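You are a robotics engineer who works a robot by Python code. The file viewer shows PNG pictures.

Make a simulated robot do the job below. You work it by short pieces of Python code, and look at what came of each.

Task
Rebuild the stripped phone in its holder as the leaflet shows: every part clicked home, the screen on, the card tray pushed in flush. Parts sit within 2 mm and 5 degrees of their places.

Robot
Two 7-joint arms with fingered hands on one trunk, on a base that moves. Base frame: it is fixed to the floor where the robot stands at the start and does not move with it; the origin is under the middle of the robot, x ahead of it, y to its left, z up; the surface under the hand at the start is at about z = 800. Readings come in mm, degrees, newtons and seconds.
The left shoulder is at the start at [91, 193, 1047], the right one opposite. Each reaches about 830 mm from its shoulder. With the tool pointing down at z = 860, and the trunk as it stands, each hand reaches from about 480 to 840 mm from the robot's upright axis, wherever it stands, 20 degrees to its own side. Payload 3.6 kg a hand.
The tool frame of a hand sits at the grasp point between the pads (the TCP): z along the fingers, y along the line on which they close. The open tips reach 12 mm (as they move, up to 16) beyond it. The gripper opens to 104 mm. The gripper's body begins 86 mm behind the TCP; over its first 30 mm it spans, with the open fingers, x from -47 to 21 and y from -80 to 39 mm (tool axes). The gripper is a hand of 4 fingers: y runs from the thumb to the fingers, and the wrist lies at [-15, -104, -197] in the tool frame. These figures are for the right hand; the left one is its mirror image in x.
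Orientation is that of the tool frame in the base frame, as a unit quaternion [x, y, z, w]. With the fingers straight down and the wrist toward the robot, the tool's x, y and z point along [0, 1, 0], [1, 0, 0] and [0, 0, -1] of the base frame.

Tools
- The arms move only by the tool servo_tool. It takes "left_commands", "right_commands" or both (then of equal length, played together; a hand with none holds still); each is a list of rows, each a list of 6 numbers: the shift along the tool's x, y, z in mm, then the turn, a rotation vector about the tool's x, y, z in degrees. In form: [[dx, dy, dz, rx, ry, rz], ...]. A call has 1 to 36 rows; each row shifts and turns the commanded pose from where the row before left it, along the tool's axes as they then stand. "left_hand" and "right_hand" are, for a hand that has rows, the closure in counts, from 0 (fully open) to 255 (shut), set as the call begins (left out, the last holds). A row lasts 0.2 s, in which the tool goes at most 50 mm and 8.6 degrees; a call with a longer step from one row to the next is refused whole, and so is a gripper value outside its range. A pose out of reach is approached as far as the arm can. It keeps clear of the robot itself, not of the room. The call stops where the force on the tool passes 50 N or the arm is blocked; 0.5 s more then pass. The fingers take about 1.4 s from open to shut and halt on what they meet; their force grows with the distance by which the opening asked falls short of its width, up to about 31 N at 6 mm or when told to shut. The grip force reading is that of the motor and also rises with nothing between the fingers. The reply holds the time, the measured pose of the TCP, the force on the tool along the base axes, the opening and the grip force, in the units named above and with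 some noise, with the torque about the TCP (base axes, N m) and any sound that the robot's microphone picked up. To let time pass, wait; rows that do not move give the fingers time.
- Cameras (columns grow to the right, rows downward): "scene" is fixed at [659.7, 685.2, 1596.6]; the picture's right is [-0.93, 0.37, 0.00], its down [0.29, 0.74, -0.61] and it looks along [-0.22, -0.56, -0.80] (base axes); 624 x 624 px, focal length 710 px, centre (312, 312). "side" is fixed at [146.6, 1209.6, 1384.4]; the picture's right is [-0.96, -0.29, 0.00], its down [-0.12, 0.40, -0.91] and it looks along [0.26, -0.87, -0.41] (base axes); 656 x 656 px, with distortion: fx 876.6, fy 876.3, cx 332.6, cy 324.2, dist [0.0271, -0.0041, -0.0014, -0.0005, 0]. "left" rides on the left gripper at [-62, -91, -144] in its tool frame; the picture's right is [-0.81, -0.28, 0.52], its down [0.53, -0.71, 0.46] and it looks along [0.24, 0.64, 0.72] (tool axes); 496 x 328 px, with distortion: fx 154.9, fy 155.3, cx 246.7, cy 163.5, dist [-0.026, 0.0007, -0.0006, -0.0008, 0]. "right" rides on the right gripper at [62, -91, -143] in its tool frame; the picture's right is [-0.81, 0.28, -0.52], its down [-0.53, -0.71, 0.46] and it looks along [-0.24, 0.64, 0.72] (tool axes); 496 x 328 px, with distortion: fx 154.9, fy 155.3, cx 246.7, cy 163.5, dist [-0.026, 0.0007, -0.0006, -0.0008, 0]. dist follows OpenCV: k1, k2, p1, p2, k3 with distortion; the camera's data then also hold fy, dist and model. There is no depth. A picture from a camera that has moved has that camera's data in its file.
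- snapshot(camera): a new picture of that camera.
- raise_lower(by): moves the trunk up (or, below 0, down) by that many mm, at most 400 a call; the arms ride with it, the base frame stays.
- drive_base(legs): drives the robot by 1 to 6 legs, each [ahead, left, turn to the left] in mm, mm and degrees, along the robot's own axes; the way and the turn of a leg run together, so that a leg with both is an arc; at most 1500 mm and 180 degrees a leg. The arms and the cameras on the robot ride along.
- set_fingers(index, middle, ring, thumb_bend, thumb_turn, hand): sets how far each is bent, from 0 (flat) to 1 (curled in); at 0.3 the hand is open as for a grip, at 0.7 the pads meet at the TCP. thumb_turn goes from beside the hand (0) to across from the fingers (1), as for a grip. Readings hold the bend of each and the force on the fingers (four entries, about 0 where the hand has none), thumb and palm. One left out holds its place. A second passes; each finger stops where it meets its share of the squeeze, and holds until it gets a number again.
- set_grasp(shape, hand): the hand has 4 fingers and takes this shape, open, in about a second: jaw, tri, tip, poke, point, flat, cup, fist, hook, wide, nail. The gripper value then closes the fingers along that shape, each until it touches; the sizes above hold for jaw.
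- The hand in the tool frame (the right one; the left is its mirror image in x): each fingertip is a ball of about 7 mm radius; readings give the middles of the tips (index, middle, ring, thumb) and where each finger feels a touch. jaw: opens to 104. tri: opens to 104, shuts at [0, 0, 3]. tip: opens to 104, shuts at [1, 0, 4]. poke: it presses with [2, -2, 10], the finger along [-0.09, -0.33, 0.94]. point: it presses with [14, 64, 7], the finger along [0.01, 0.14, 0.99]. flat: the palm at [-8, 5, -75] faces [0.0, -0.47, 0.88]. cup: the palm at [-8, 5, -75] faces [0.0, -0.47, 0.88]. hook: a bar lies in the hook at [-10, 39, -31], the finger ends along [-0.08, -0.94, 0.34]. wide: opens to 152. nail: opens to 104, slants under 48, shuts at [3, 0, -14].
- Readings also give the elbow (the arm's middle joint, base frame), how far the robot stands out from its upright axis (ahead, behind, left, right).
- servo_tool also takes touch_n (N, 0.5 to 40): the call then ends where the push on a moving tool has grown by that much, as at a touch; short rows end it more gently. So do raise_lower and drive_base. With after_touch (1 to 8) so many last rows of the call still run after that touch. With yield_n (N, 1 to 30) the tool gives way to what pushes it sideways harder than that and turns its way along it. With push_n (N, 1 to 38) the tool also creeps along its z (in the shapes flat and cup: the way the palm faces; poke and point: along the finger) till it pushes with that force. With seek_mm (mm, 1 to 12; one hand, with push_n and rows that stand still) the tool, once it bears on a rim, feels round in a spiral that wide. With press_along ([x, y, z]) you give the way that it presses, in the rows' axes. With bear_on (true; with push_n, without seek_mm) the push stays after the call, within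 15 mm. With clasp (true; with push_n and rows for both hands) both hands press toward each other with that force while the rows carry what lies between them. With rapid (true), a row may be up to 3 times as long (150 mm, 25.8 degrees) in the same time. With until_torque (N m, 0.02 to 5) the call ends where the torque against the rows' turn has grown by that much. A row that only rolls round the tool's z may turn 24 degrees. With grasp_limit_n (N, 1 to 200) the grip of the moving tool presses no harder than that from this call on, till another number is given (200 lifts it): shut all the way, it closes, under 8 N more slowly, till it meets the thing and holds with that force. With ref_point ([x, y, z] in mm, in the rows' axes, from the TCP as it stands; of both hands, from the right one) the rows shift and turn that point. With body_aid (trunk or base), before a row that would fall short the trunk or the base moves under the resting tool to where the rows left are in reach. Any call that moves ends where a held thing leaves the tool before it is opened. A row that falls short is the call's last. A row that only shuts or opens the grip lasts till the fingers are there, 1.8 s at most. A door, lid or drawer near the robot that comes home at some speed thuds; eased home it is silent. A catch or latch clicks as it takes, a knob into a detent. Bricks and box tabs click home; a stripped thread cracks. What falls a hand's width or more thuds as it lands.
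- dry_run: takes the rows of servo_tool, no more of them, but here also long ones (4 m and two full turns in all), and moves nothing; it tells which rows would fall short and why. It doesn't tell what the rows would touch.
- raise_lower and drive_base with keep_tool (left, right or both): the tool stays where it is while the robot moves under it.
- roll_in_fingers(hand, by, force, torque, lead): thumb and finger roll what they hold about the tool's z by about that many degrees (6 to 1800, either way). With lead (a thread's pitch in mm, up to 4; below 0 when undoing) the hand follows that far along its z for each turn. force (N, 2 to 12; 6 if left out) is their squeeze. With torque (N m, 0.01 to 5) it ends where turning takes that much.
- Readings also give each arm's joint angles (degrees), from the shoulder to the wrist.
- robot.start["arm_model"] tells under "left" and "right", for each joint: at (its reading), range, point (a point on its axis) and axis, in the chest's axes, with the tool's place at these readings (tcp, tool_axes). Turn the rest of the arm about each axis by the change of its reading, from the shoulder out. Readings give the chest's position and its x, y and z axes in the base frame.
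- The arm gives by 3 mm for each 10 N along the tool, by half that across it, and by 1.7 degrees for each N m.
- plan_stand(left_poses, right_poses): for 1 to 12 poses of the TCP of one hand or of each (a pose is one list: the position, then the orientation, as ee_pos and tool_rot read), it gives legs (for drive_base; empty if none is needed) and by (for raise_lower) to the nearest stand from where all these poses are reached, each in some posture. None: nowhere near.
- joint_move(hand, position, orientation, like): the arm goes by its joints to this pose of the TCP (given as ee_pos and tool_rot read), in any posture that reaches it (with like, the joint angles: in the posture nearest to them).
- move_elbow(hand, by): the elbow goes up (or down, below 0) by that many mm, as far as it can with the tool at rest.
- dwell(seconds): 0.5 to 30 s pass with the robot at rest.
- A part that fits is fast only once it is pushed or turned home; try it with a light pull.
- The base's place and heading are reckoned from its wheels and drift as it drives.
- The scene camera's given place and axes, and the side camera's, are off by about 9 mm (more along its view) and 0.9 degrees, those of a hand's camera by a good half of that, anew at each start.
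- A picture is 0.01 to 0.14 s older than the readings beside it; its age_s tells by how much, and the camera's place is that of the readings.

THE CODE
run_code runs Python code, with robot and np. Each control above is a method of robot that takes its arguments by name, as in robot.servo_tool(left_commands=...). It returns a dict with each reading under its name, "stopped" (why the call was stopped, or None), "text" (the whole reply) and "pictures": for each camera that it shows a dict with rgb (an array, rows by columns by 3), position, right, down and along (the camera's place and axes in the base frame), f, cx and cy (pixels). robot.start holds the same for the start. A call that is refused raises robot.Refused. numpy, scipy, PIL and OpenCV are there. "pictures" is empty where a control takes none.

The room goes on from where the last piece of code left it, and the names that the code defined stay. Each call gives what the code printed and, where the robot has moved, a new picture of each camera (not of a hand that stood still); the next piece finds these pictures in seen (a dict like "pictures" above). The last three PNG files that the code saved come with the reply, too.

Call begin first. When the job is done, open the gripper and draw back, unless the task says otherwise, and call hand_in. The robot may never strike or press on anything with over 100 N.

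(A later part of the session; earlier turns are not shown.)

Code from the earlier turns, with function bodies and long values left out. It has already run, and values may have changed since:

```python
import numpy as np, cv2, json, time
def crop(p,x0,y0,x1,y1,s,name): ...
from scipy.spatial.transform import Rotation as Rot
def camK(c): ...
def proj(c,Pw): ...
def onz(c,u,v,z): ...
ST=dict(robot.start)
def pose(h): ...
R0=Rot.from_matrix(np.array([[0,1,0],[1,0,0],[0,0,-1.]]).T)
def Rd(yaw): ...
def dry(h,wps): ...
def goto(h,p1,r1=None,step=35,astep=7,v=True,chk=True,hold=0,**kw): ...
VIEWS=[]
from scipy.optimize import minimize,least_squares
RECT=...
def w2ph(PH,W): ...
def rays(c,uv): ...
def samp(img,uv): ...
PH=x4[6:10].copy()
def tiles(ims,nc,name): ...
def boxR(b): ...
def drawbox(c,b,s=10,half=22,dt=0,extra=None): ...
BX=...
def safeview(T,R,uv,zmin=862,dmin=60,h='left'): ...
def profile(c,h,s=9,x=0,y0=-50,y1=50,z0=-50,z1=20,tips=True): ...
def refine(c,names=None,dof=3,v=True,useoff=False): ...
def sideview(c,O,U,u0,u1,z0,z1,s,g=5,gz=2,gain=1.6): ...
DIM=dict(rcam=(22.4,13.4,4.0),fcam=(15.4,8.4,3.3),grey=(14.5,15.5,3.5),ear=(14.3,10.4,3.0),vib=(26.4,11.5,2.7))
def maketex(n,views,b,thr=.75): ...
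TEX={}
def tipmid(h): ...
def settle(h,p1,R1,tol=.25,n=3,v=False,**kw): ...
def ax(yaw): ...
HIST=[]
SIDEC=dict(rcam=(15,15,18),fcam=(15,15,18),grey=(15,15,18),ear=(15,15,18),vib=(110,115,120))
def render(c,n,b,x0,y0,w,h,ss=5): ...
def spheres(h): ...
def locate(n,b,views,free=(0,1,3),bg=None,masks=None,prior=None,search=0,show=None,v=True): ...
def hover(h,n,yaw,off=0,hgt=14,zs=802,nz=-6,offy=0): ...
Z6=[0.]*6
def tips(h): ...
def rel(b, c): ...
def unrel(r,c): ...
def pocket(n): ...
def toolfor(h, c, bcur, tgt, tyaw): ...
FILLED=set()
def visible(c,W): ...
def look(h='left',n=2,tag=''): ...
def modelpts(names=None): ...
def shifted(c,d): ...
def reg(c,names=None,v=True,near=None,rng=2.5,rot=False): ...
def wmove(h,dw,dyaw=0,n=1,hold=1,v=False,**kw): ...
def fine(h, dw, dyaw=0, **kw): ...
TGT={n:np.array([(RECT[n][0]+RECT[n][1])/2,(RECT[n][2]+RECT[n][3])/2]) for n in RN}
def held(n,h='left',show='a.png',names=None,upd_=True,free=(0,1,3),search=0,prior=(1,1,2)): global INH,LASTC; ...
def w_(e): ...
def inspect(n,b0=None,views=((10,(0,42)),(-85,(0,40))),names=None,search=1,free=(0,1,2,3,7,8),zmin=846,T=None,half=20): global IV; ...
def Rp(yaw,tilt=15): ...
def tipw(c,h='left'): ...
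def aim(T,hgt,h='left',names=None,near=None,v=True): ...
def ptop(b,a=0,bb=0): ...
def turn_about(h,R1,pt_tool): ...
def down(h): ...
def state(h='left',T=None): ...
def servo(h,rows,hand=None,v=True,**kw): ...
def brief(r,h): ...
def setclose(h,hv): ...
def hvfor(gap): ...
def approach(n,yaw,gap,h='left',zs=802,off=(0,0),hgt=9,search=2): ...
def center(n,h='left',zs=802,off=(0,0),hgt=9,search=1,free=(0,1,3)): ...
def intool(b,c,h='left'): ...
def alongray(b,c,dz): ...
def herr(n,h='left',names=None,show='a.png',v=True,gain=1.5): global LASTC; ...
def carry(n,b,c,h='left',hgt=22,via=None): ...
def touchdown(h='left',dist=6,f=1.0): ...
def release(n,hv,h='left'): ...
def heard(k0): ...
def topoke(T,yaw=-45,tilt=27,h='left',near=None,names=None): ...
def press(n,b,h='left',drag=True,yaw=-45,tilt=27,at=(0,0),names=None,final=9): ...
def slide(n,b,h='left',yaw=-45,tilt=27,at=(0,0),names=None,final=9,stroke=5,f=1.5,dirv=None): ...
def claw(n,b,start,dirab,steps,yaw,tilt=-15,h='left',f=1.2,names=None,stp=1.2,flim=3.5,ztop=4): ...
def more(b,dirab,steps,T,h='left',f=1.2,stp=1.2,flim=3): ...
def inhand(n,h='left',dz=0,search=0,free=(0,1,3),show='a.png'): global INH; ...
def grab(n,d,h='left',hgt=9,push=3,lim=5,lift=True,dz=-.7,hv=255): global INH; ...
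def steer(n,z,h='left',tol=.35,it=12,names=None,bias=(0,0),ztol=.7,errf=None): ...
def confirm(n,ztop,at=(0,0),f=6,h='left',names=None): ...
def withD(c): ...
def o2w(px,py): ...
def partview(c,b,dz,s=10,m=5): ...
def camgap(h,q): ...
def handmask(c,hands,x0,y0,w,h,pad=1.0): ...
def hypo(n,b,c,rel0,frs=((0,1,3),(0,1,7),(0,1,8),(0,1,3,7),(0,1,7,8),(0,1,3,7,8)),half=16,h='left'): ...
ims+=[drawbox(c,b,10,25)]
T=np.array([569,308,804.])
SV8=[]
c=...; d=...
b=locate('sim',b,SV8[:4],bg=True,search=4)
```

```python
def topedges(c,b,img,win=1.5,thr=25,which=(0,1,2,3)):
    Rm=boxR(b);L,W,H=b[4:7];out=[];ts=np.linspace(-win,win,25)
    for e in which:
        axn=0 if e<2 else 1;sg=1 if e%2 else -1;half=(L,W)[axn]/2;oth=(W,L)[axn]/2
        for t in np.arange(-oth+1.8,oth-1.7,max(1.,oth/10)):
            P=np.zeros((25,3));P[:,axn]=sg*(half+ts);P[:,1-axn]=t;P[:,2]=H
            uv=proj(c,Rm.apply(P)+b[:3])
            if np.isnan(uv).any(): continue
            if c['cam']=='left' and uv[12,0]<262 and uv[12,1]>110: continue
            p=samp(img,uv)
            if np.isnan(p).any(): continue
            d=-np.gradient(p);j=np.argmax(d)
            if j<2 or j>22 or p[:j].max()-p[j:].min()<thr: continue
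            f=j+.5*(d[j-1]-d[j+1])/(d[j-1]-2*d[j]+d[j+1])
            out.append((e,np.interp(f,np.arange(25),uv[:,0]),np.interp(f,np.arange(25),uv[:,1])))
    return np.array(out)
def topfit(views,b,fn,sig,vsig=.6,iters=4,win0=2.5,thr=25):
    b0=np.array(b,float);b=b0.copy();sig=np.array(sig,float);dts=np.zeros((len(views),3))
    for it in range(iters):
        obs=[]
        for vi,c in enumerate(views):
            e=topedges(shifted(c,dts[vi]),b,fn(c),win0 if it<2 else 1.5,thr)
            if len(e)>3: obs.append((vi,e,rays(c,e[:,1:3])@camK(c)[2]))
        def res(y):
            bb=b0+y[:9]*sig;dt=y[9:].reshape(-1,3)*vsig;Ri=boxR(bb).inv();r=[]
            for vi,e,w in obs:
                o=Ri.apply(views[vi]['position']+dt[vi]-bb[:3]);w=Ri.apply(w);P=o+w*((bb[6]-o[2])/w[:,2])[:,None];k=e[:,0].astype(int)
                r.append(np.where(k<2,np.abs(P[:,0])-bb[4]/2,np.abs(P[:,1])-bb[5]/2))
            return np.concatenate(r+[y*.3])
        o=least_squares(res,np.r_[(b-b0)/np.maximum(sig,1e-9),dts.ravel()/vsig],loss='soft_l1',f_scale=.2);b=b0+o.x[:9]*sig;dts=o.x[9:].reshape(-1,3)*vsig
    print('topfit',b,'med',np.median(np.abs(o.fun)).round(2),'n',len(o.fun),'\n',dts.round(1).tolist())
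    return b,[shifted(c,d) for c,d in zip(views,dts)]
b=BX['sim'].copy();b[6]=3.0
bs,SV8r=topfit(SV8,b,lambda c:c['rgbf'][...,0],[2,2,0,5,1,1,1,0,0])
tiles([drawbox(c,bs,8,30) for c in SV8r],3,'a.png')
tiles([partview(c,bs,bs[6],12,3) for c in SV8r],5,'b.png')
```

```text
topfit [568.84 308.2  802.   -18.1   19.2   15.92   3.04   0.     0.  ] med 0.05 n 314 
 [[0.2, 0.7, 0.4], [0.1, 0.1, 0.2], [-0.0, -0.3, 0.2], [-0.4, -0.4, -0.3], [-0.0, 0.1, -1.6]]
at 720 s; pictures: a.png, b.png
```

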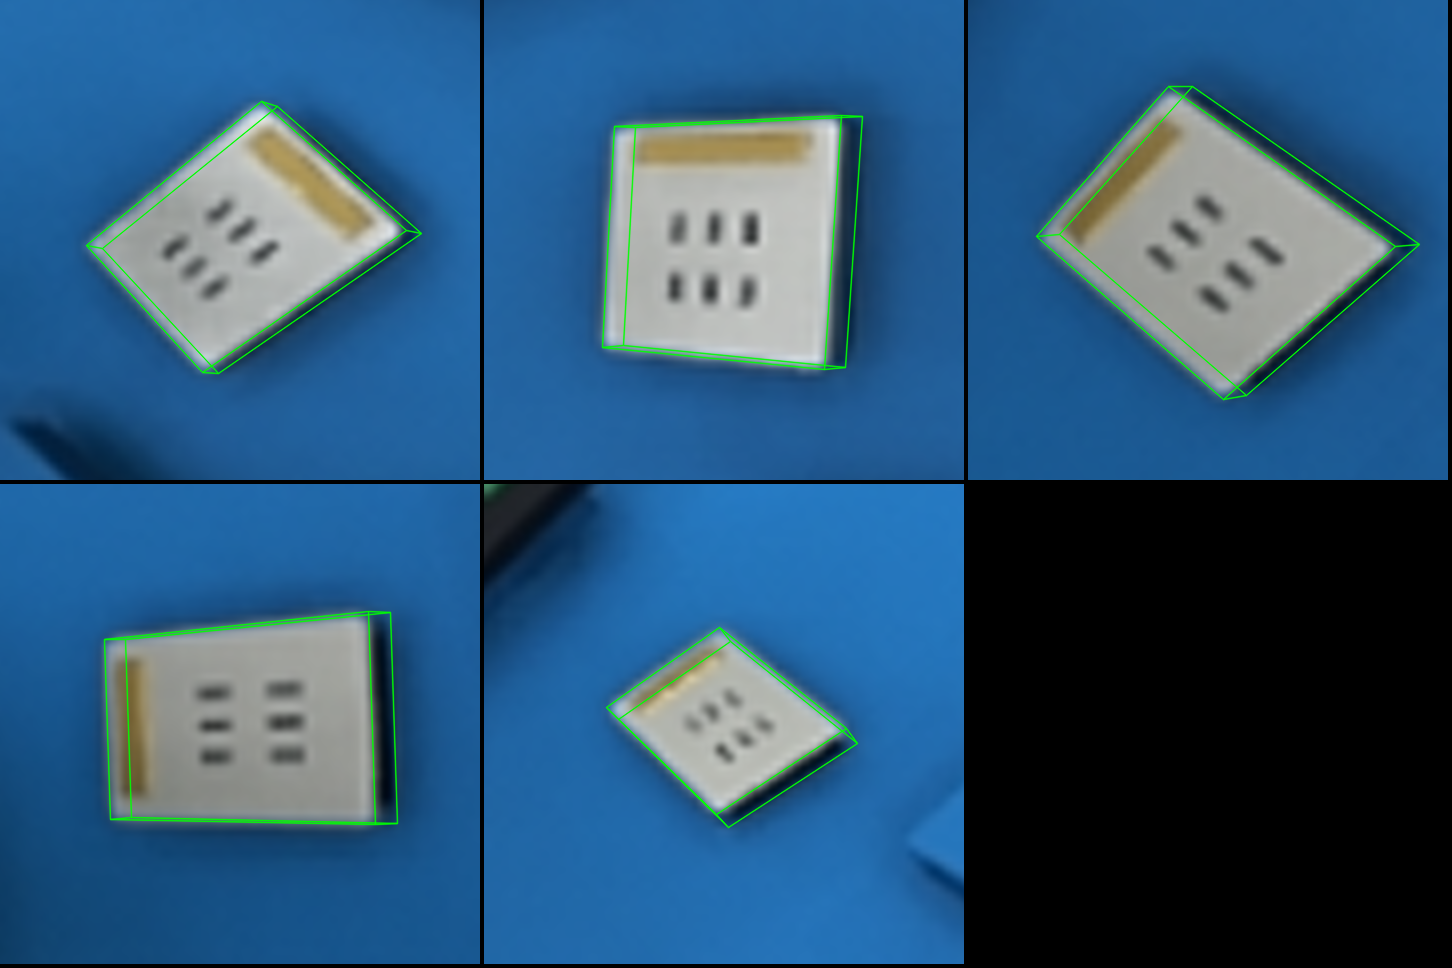

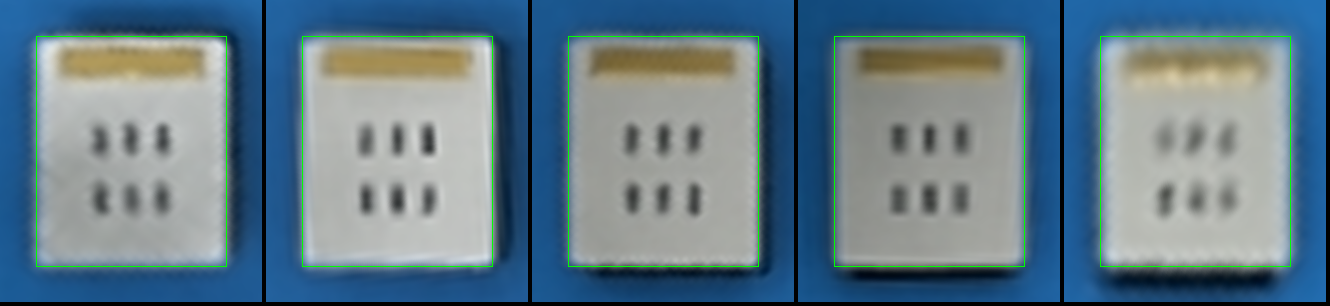

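```python
TEX['sim']=maketex('sim',SV8r[:4],bs);DIM['sim']=tuple(bs[4:7]);SIDEC['sim']=(30,45,60);BX['sim']=bs.copy()
RECT['sim'][0]=-36.0;TGT['sim']=np.array([-26.1,-41.89])
goto('left',[570,310,885],Rd(20),v=False);goto('left',[567,308,870],Rd(72),v=False)
b,d=approach('sim',72,25,off=(-.3,0),hgt=10);BX['sim']=b.copy()
b,c=grab('sim',d,hgt=10,lim=4.5)
HB=hypo('sim',b,c,-90.5)
```

```text
sim [1.4 1.5 1.6 1.5]
sim -> [569.67 307.68 802.   -19.3 ] [0. 0.] rms [13.6]
moved since survey [ 0.83 -0.51] -1.2 hand off by [ 0.12 -0.3  -1.41] idx [ -2.8  17.  -12.6] th [ -2.3 -17.1 -15.6] ff [0.0, 0.0, 0.0, 0.0, 0.0, 0.1]
t=729.6 pos=[566.6, 307.1, 796.1] F=[-0.1, 0.9, 4.0] w=19.3 gf=0.1 meanF=[-0.14, 0.53, 1.84] | left_touch: [[-5.6, 15.8, -7.3], None, None, [-3.2, -17.4, -6.9]]
idx [ -3.1  15.6 -14.6] th [ -2.3 -17.1 -15.6] ff [3.2, 0.0, 0.1, 0.1, 0.5, 0.0]
sim -> [569.98 306.31 802.   -15.16] [0. 0.] rms [14.8]
part in tool [-2.64 -0.07 -6.54]
t=731.0 pos=[567.5, 307.1, 796.2] F=[-0.1, 0.4, 2.4] w=11.8 gf=4.3 meanF=[0.35, 1.69, 3.44] | left_touch: [[-0.5, 9.3, -8.0], None, None, [-0.5, -8.7, -8.1]]
idx [ -2.9  12.6 -13.6] th [ -4.1 -13.9 -15.8] ff [5.2, 0.0, 0.0, 0.1, 4.6, 0.0]
sim -> [569.72 304.51 802.   -18.18] [0. 0.] rms [12.1]
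part in tool [-2.6  -2.05 -6.24]
t=732.2 pos=[568.2, 306.8, 824.3] F=[-0.1, 0.1, 0.5] w=11.7 gf=4.6 | left_touch: [[0.6, 7.4, -7.7], None, None, [1.3, -9.4, -8.3]]
idx [ -3.3  11.9 -13.7] th [ -1.7 -14.2 -16.3] ff [4.0, 0.1, 0.0, 0.0, 4.3, 0.1]
sim -> [569.47 303.56 829.38 -15.79] [ 0.18 -0.12] rms [16.2]
in hand [-2.48 -2.37 -5.56] yaw rel -88.0 tips mid [ -2.5   -1.15 -15.  ]
sim -> [569.48 303.58 829.38 -15.77] [0. 0.] rms [16.1]
    (0, 1, 3) [-2.48 -2.36 -5.56] -87.9
sim -> [569.9  303.17 829.38 -18.33] [-8.87  0.  ] rms [16.0]
    (0, 1, 7) [-3.01 -2.62 -5.56] -90.5
sim -> [569.58 303.71 829.38 -18.33] [ 0.   -1.37] rms [16.2]
    (0, 1, 8) [-2.54 -2.2  -5.56] -90.5
sim -> [569.9  303.03 829.38 -16.52] [-7.98  0.  ] rms [15.9]
    (0, 1, 3, 7) [-3.05 -2.75 -5.56] -88.7
sim -> [570.04 303.1  829.38 -18.33] [-14.91  -6.65] rms [15.5]
    (0, 1, 7, 8) [-3.16 -2.64 -5.56] -90.5
sim -> [569.81 303.24 829.38 -14.78] [-11.65  -8.88] rms [15.3]
    (0, 1, 3, 7, 8) [-2.9  -2.58 -5.56] -87.0
at 732 s; pictures: scene, left, side, a.png, c.png
```

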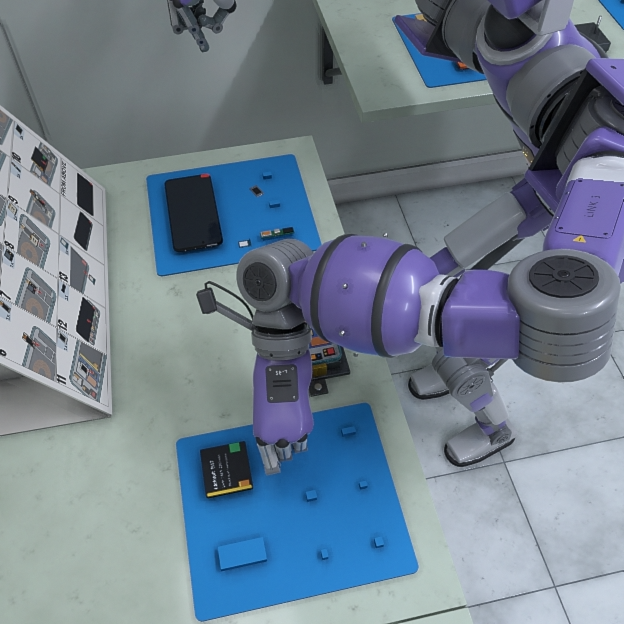

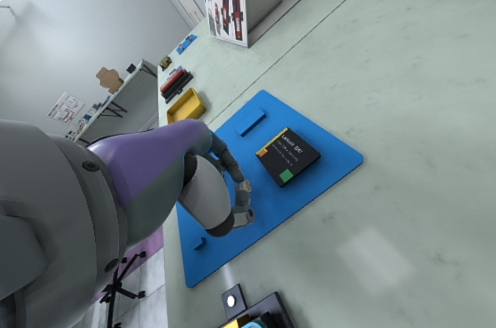

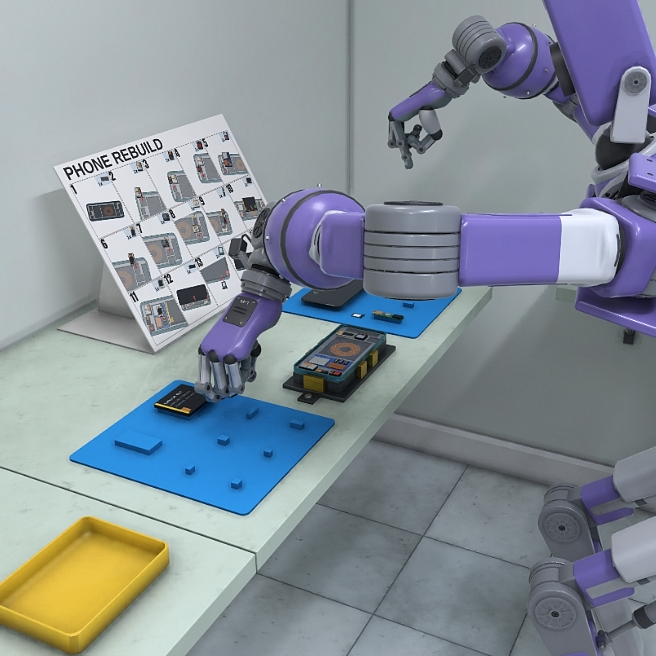

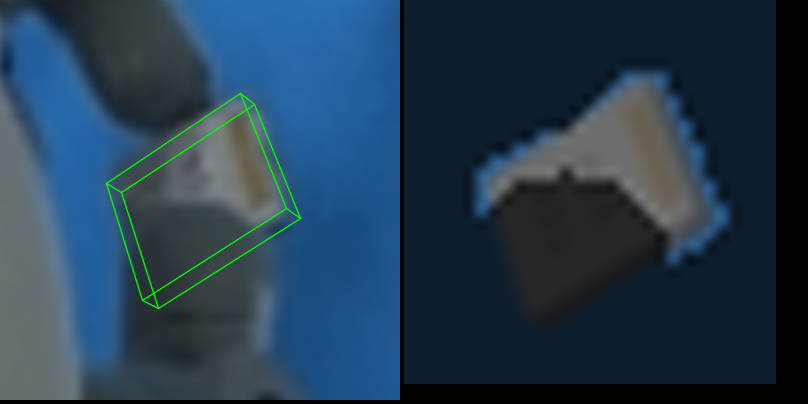

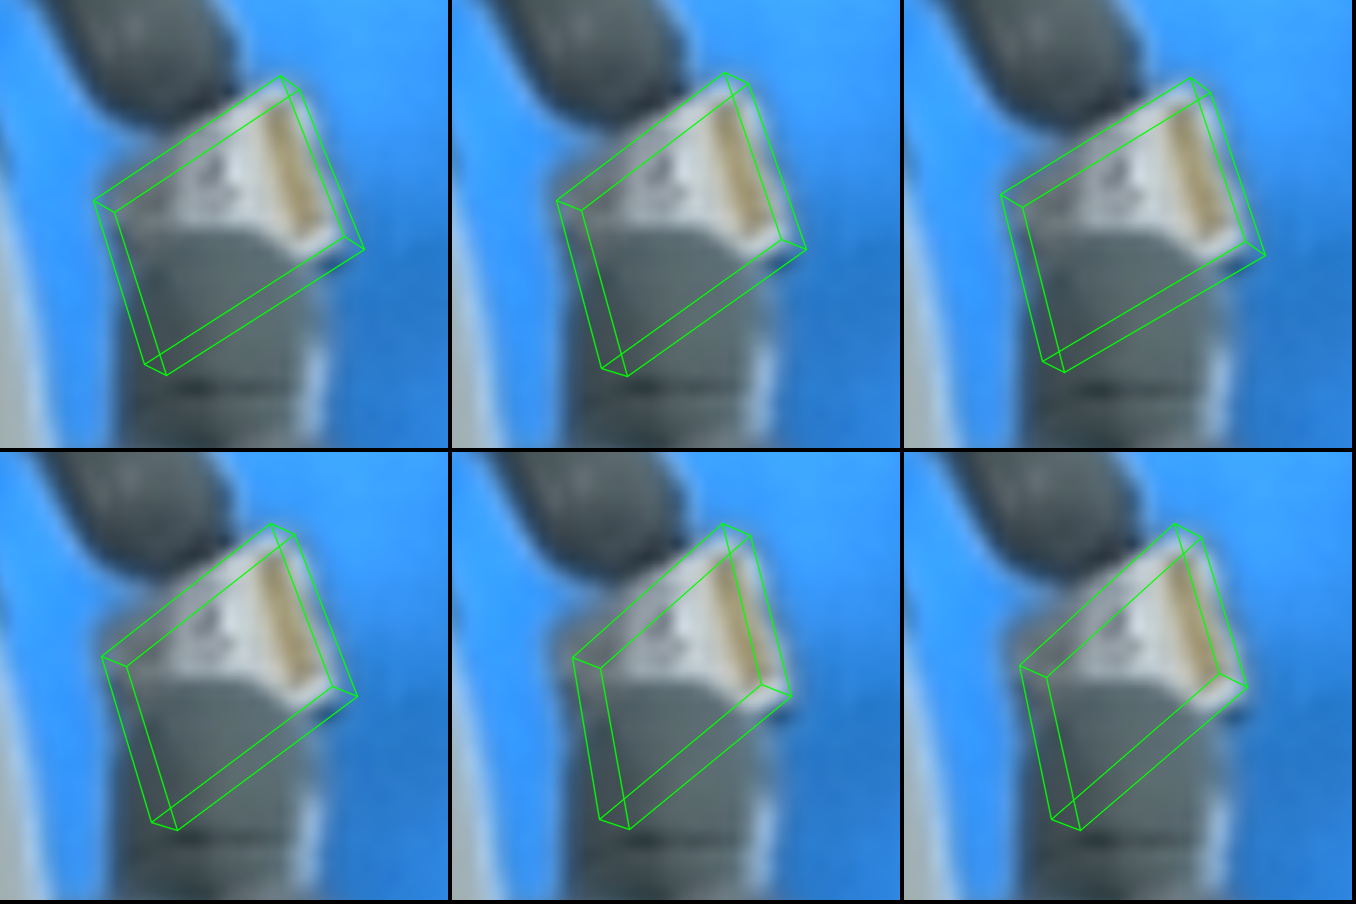

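```python
def toD(im): d=(im[...,2]-im[...,0]).astype(np.float32)+70;return np.stack([d]*3,-1)
def locD(n,b,views,**kw):
    TEX[n+'D']=toD(TEX[n]);SIDEC[n+'D']=tuple(toD(np.float32(SIDEC[n])));vs=[]
    for c in views: cc=dict(c);cc['rgbf']=toD(c['rgbf']);vs.append(cc)
    return locate(n+'D',b,vs,**kw)
def hypoD(n,b,c,rel0,frs=((0,1),(0,1,3),(0,1,7),(0,1,3,7)),half=16,h='left'):
    hy=(pose(h)[1]*R0.inv()).as_euler('ZYX',degrees=True)[0];ims=[];out=[]
    for fr in frs:
        b0=b.copy();b0[3]=hy+rel0;b0[7:]=0
        bb=locD(n,b0,[c],bg=True,masks=[c['occ']],free=fr,v=False);bb=locD(n,bb,[c],bg=True,masks=[c['occ']],free=fr)
        print('   ',fr,intool(bb,c,h),round(bb[3]-hy,1));cc=dict(c);cc['rgb']=np.clip(c['rgbf']*1.6,0,255).astype(np.uint8);ims.append(drawbox(cc,bb,int(224/half),half));out.append(bb)
    tiles(ims,4,'c.png');return out
c=look('left',5)
HB=hypoD('sim',b,c,-90.5)
```

```text
simD -> [569.66 304.24 829.38 -18.33] [0. 0.] rms [7.6]
    (0, 1) [-2.45 -1.67 -5.57] -90.5
simD -> [569.68 304.28 829.38 -20.17] [0. 0.] rms [7.7]
    (0, 1, 3) [-2.46 -1.63 -5.57] -92.3
simD -> [569.64 304.24 829.38 -18.33] [0.28 0.  ] rms [7.6]
    (0, 1, 7) [-2.43 -1.67 -5.57] -90.5
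simD -> [569.7  304.25 829.38 -20.28] [-0.51  0.  ] rms [7.7]
    (0, 1, 3, 7) [-2.48 -1.65 -5.57] -92.4
at 732 s; pictures: c.png
```

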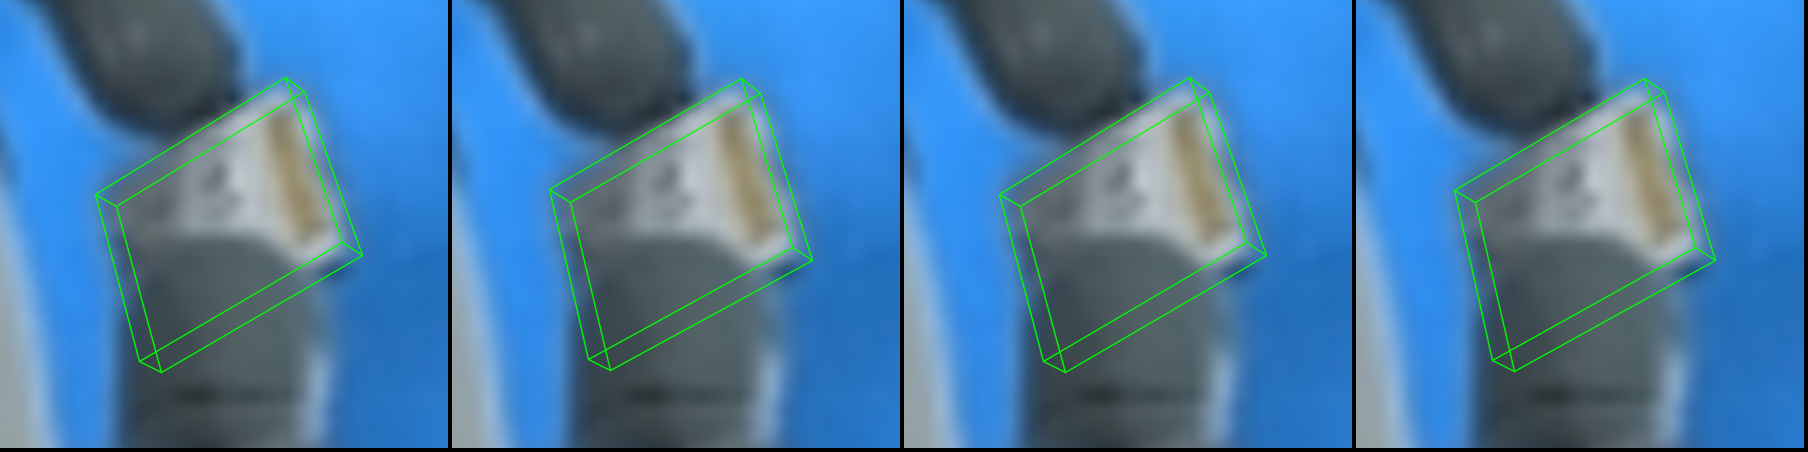

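```python
b=alongray(HB[1],c,-.3);b[3]+=.5;INH=rel(b,c)
carry('sim',b,c,hgt=14)
e,ey,b=steer('sim',7,it=2,bias=(1.3,.2))
wmove('left',np.array([0,0,-4.8]),n=6,touch_n=1.0,v=True)
e,ey,b=herr('sim',gain=1.6)
```

```text
to [433.18  92.93 834.9 ] [82.83  0.42 -0.3 ]
t=736.9 pos=[433.8, 93.7, 835.0] F=[-0.5, 0.5, -0.3] w=11.5 gf=4.4 | left_touch: [[1.0, 6.6, -8.4], None, None, [1.0, -8.7, -7.4]]
idx [ -3.3  11.9 -13.7] th [ -1.7 -14.2 -16.3] ff [4.0, 0.1, 0.0, 0.1, 3.9, 0.0]
steer [[-0.8, 1.6, 8.5], [0.9, -0.7, 1.2], [-0.2, -0.2, -0.3]] final [1.14 0.01 6.69] 0.18
t=739.7 pos=[434.7, 91.8, 823.4] F=[0.3, -0.1, -0.2] w=9.8 gf=4.4 | left_touch: [[0.7, 7.1, -8.4], None, None, [1.4, -9.3, -7.6]]
sim err a,b,z [ 1.9  -0.15  1.82] yaw 0.17 tilt [0.28 0.05]
at 740 s; pictures: scene, left, side, a.png
```

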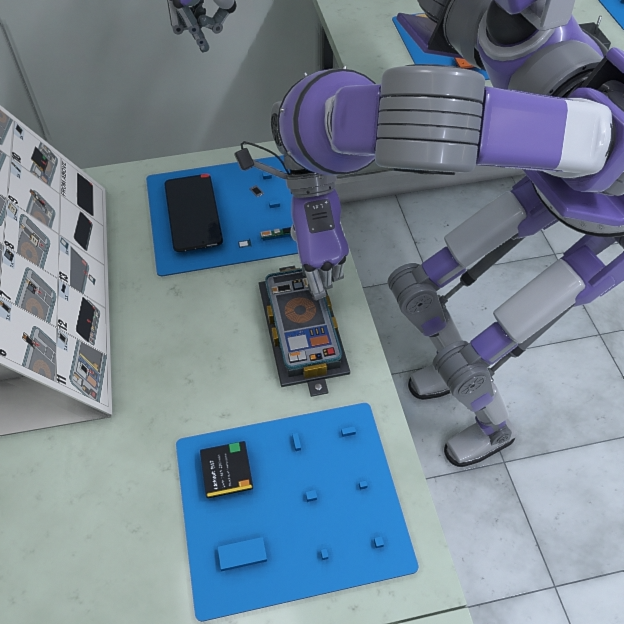

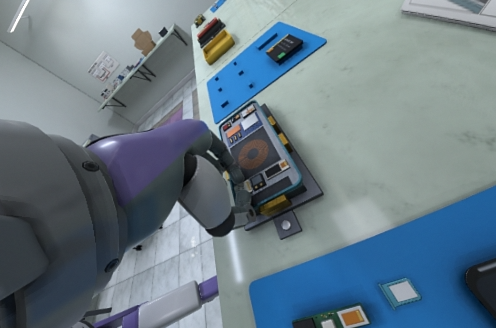

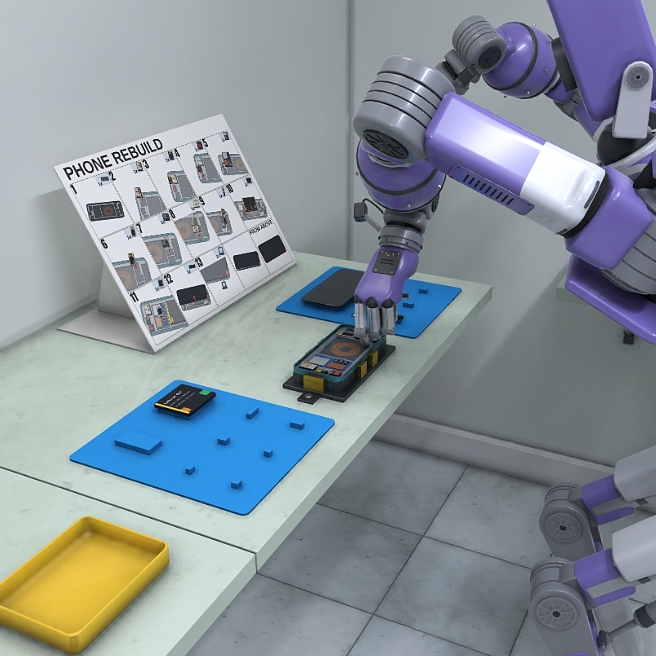

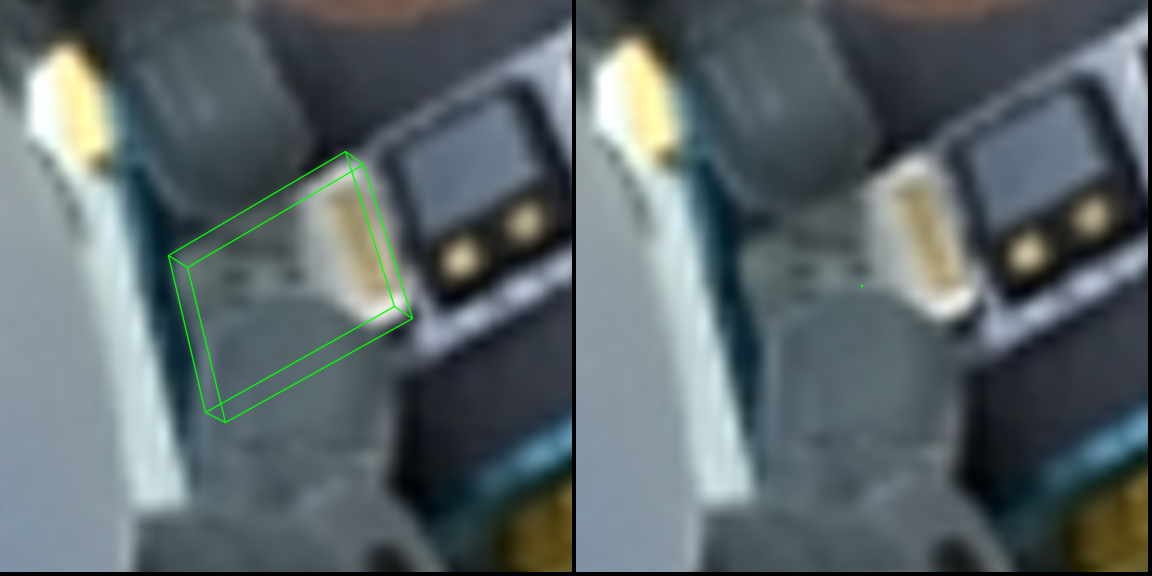

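```python
e,ey,b=steer('sim',1.5,it=10,bias=(0.1,.2),tol=.3)
print(ST['left_wrist_force'],tips('left'))
touchdown('left',3.0,1.0)
e,ey,b=herr('sim',gain=1.6)
```

```text
steer [[1.8, -0.4, 0.3], [0.2, 0.9, 0.2], [-0.0, -0.4, -0.3], [0.0, -0.4, -0.3], [0.1, -0.1, 0.2]] final [0.2  0.06 1.7 ] 0.18
[-0.8, -0.2, -0.7] idx [ -3.7  12.4 -12.8] th [ -2.9 -15.5 -14.6] ff [3.6, 0.0, 0.0, 0.0, 3.5, 0.0]
t=744.4 pos=[434.2, 91.2, 822.2] F=[0.4, 0.1, -0.1] w=11.3 gf=4.4 STOP: stopped in row 4 (left hand): the force on the tool changed by as much as was asked; the commanded pose now li | left_touch: [[0.1, 6.8, -8.0], None, None, [1.6, -9.5, -8.4]]
idx [ -3.   11.7 -13.8] th [ -2.4 -14.  -14.3] ff [5.2, 0.0, 0.1, 0.0, 5.4, 0.1]
sim err a,b,z [ 0.23 -0.01  1.15] yaw 0.18 tilt [0.29 0.05]
at 744 s; pictures: scene, side, a.png
```

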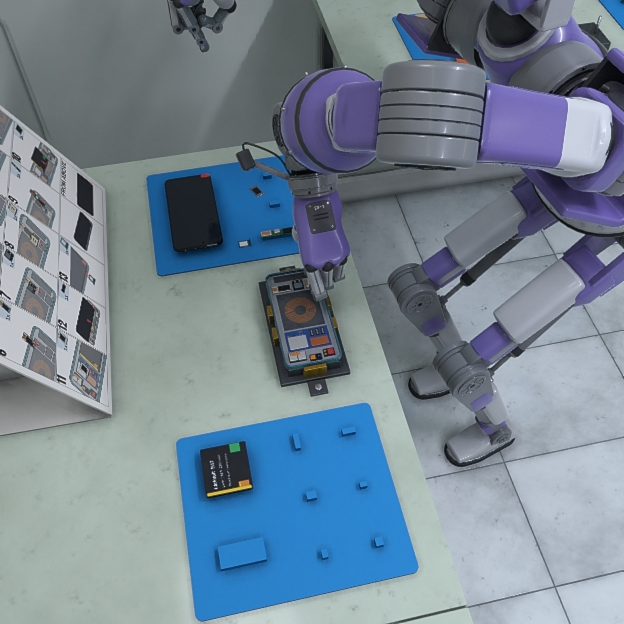

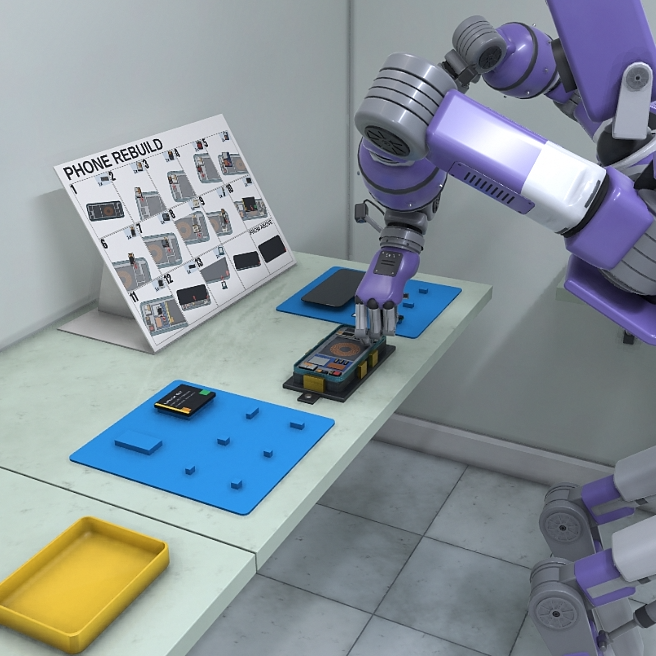

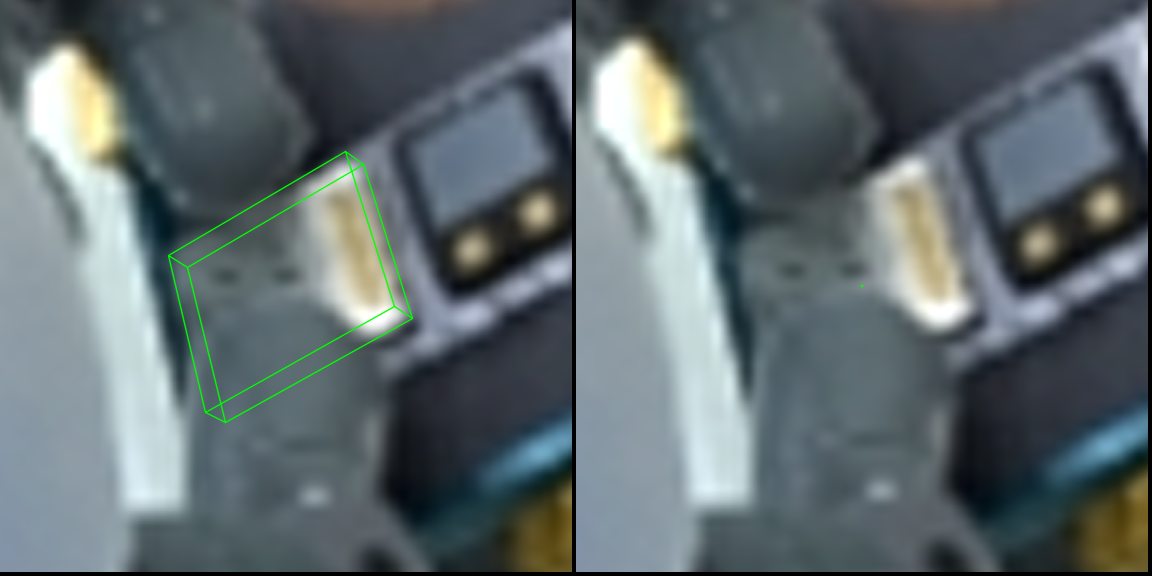

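```python
def goldc(img,ctr,r=9):
    x0,y0=int(ctr[0])-r,int(ctr[1])-r;P=img[y0:y0+2*r+1,x0:x0+2*r+1];w=np.clip(P[...,0]-P[...,2]-8,0,None);yy,xx=np.mgrid[:2*r+1,:2*r+1];return np.array([(w*xx).sum(),(w*yy).sum()])/w.sum()+[x0,y0]
cL=look('left',5);ctr=proj(LASTC,ptop(b,7.3,0));print(ctr)
g0=goldc(c['rgbf'],ctr,5);g1=goldc(cL['rgbf'],ctr,5);print(g0,g1)
z=ptop(b)[2];print(w2ph(PH,onz(LASTC,*g1,z))-w2ph(PH,onz(LASTC,*g0,z)))
for v in VIEWS[-12:]: print(v['id'],goldc(v['rgbf'],ctr,5))
```

```text
[246.94 185.19]
[247.08 185.54] [247.87 186.09]
[ 0.7  -1.12  0.  ]
296 [247.08 185.54]
297 [247.63 185.41]
298 [247.66 185.44]
299 [247.67 185.38]
300 [248.13 185.66]
301 [248.14 185.61]
302 [248.09 185.59]
303 [247.92 185.62]
304 [247.98 185.61]
305 [248.15 185.72]
306 [247.86 186.07]
307 [247.87 186.09]
at 744 s; pictures: none, as the robot has not moved
```

```python
gref=goldc(VIEWS[297]['rgbf'],ctr,5)
def errsim():
    e,ey,b=herr('sim',v=False,gain=1.6);g=goldc(LASTC['rgbf'],ctr,5);z=ptop(b)[2]
    dd=w2ph(PH,onz(LASTC,*g,z))-w2ph(PH,onz(LASTC,*gref,z));return e+dd,ey,b
print(errsim()[0])
e,ey,b=steer('sim',1.3,it=10,bias=(0.1,.15),tol=.3,errf=errsim)
print(ST['left_wrist_force'],tips('left'))
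```

```text
[ 0.27 -0.92  1.14]
steer [[0.2, -1.1, -0.1], [0.3, 0.0, 0.3]] final [0.4  0.16 1.64] 0.17
[-0.1, -0.2, -0.1] idx [ -3.   11.7 -13.8] th [ -2.4 -14.  -14.3] ff [5.0, 0.0, 0.0, 0.1, 4.9, 0.0]
at 745 s; pictures: scene, side, a.png
```

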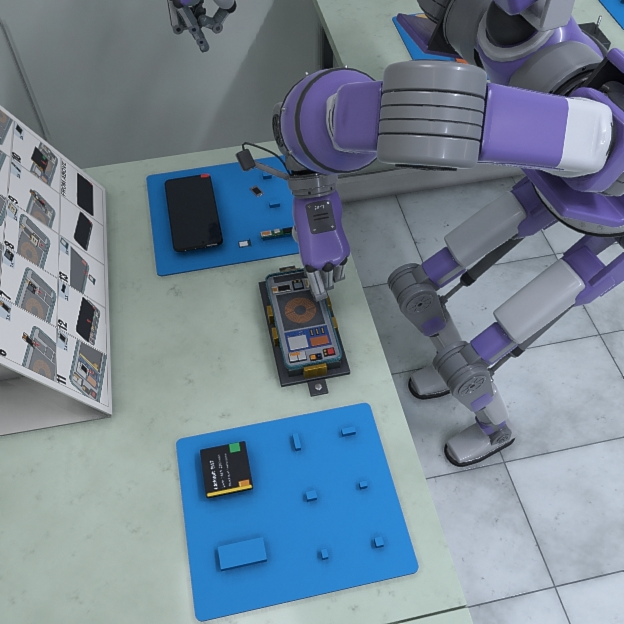

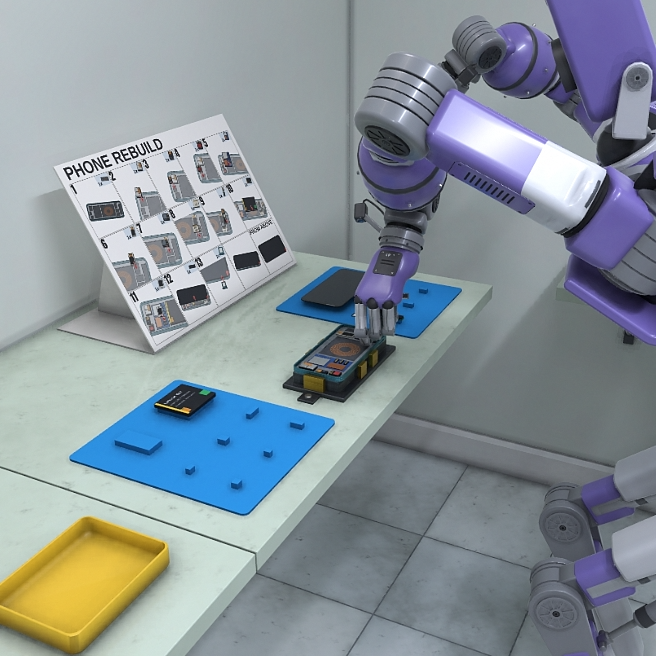

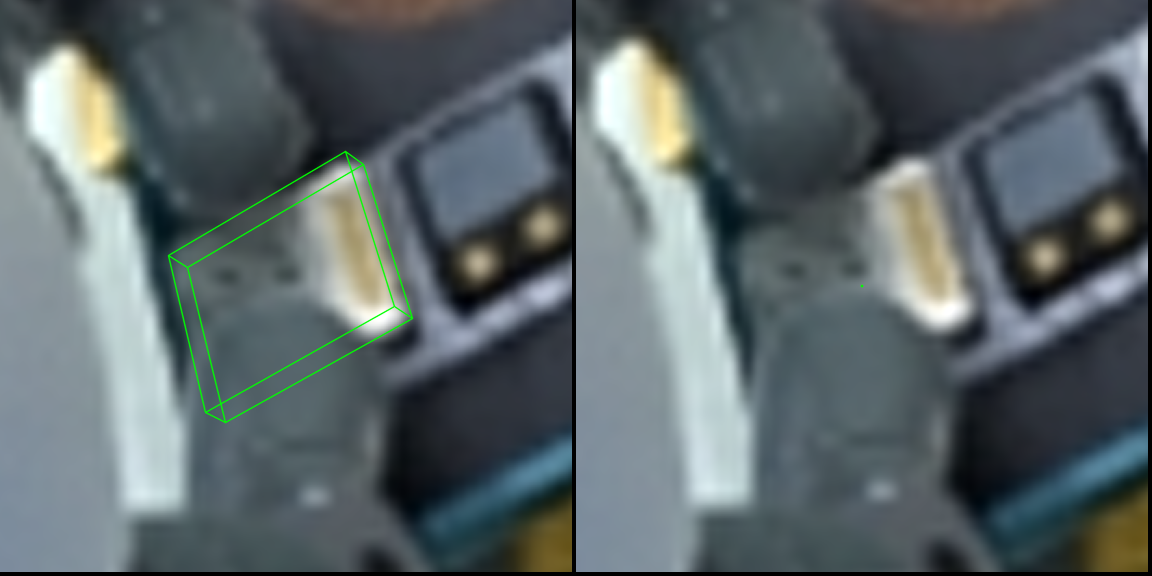

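```python
k0=len(HIST);release('sim',hvfor(23));print(heard(k0));FILLED.add('sim')
b=inspect('sim',views=((40,(0,38)),(0,(0,42)),(-85,(0,40))),half=20)
```

```text
t=746.9 pos=[433.8, 93.3, 822.9] F=[-1.1, 0.4, 0.0] w=15.7 gf=0.1 meanF=[-0.04, 0.11, -0.17]
idx [ -3.   14.9 -13.6] th [ -2.5 -15.5 -15. ] ff [0.0, 0.1, 0.0, 0.0, 0.1, 0.0]
[]
reg n 224 of 224 shift [-0.42  0.35  0.68] med 0.08
reg n 224 of 224 shift [ 1.18 -0.4   1.23] med 0.05
reg n 224 of 224 shift [ 0.01 -0.31  0.68] med 0.04
sim in phone: err a,b,z [ 0.18  1.32 -1.04] yaw -0.21 pitch,roll [1.14 4.26]
at 757 s; pictures: scene, left, side, a.png, b.png
```

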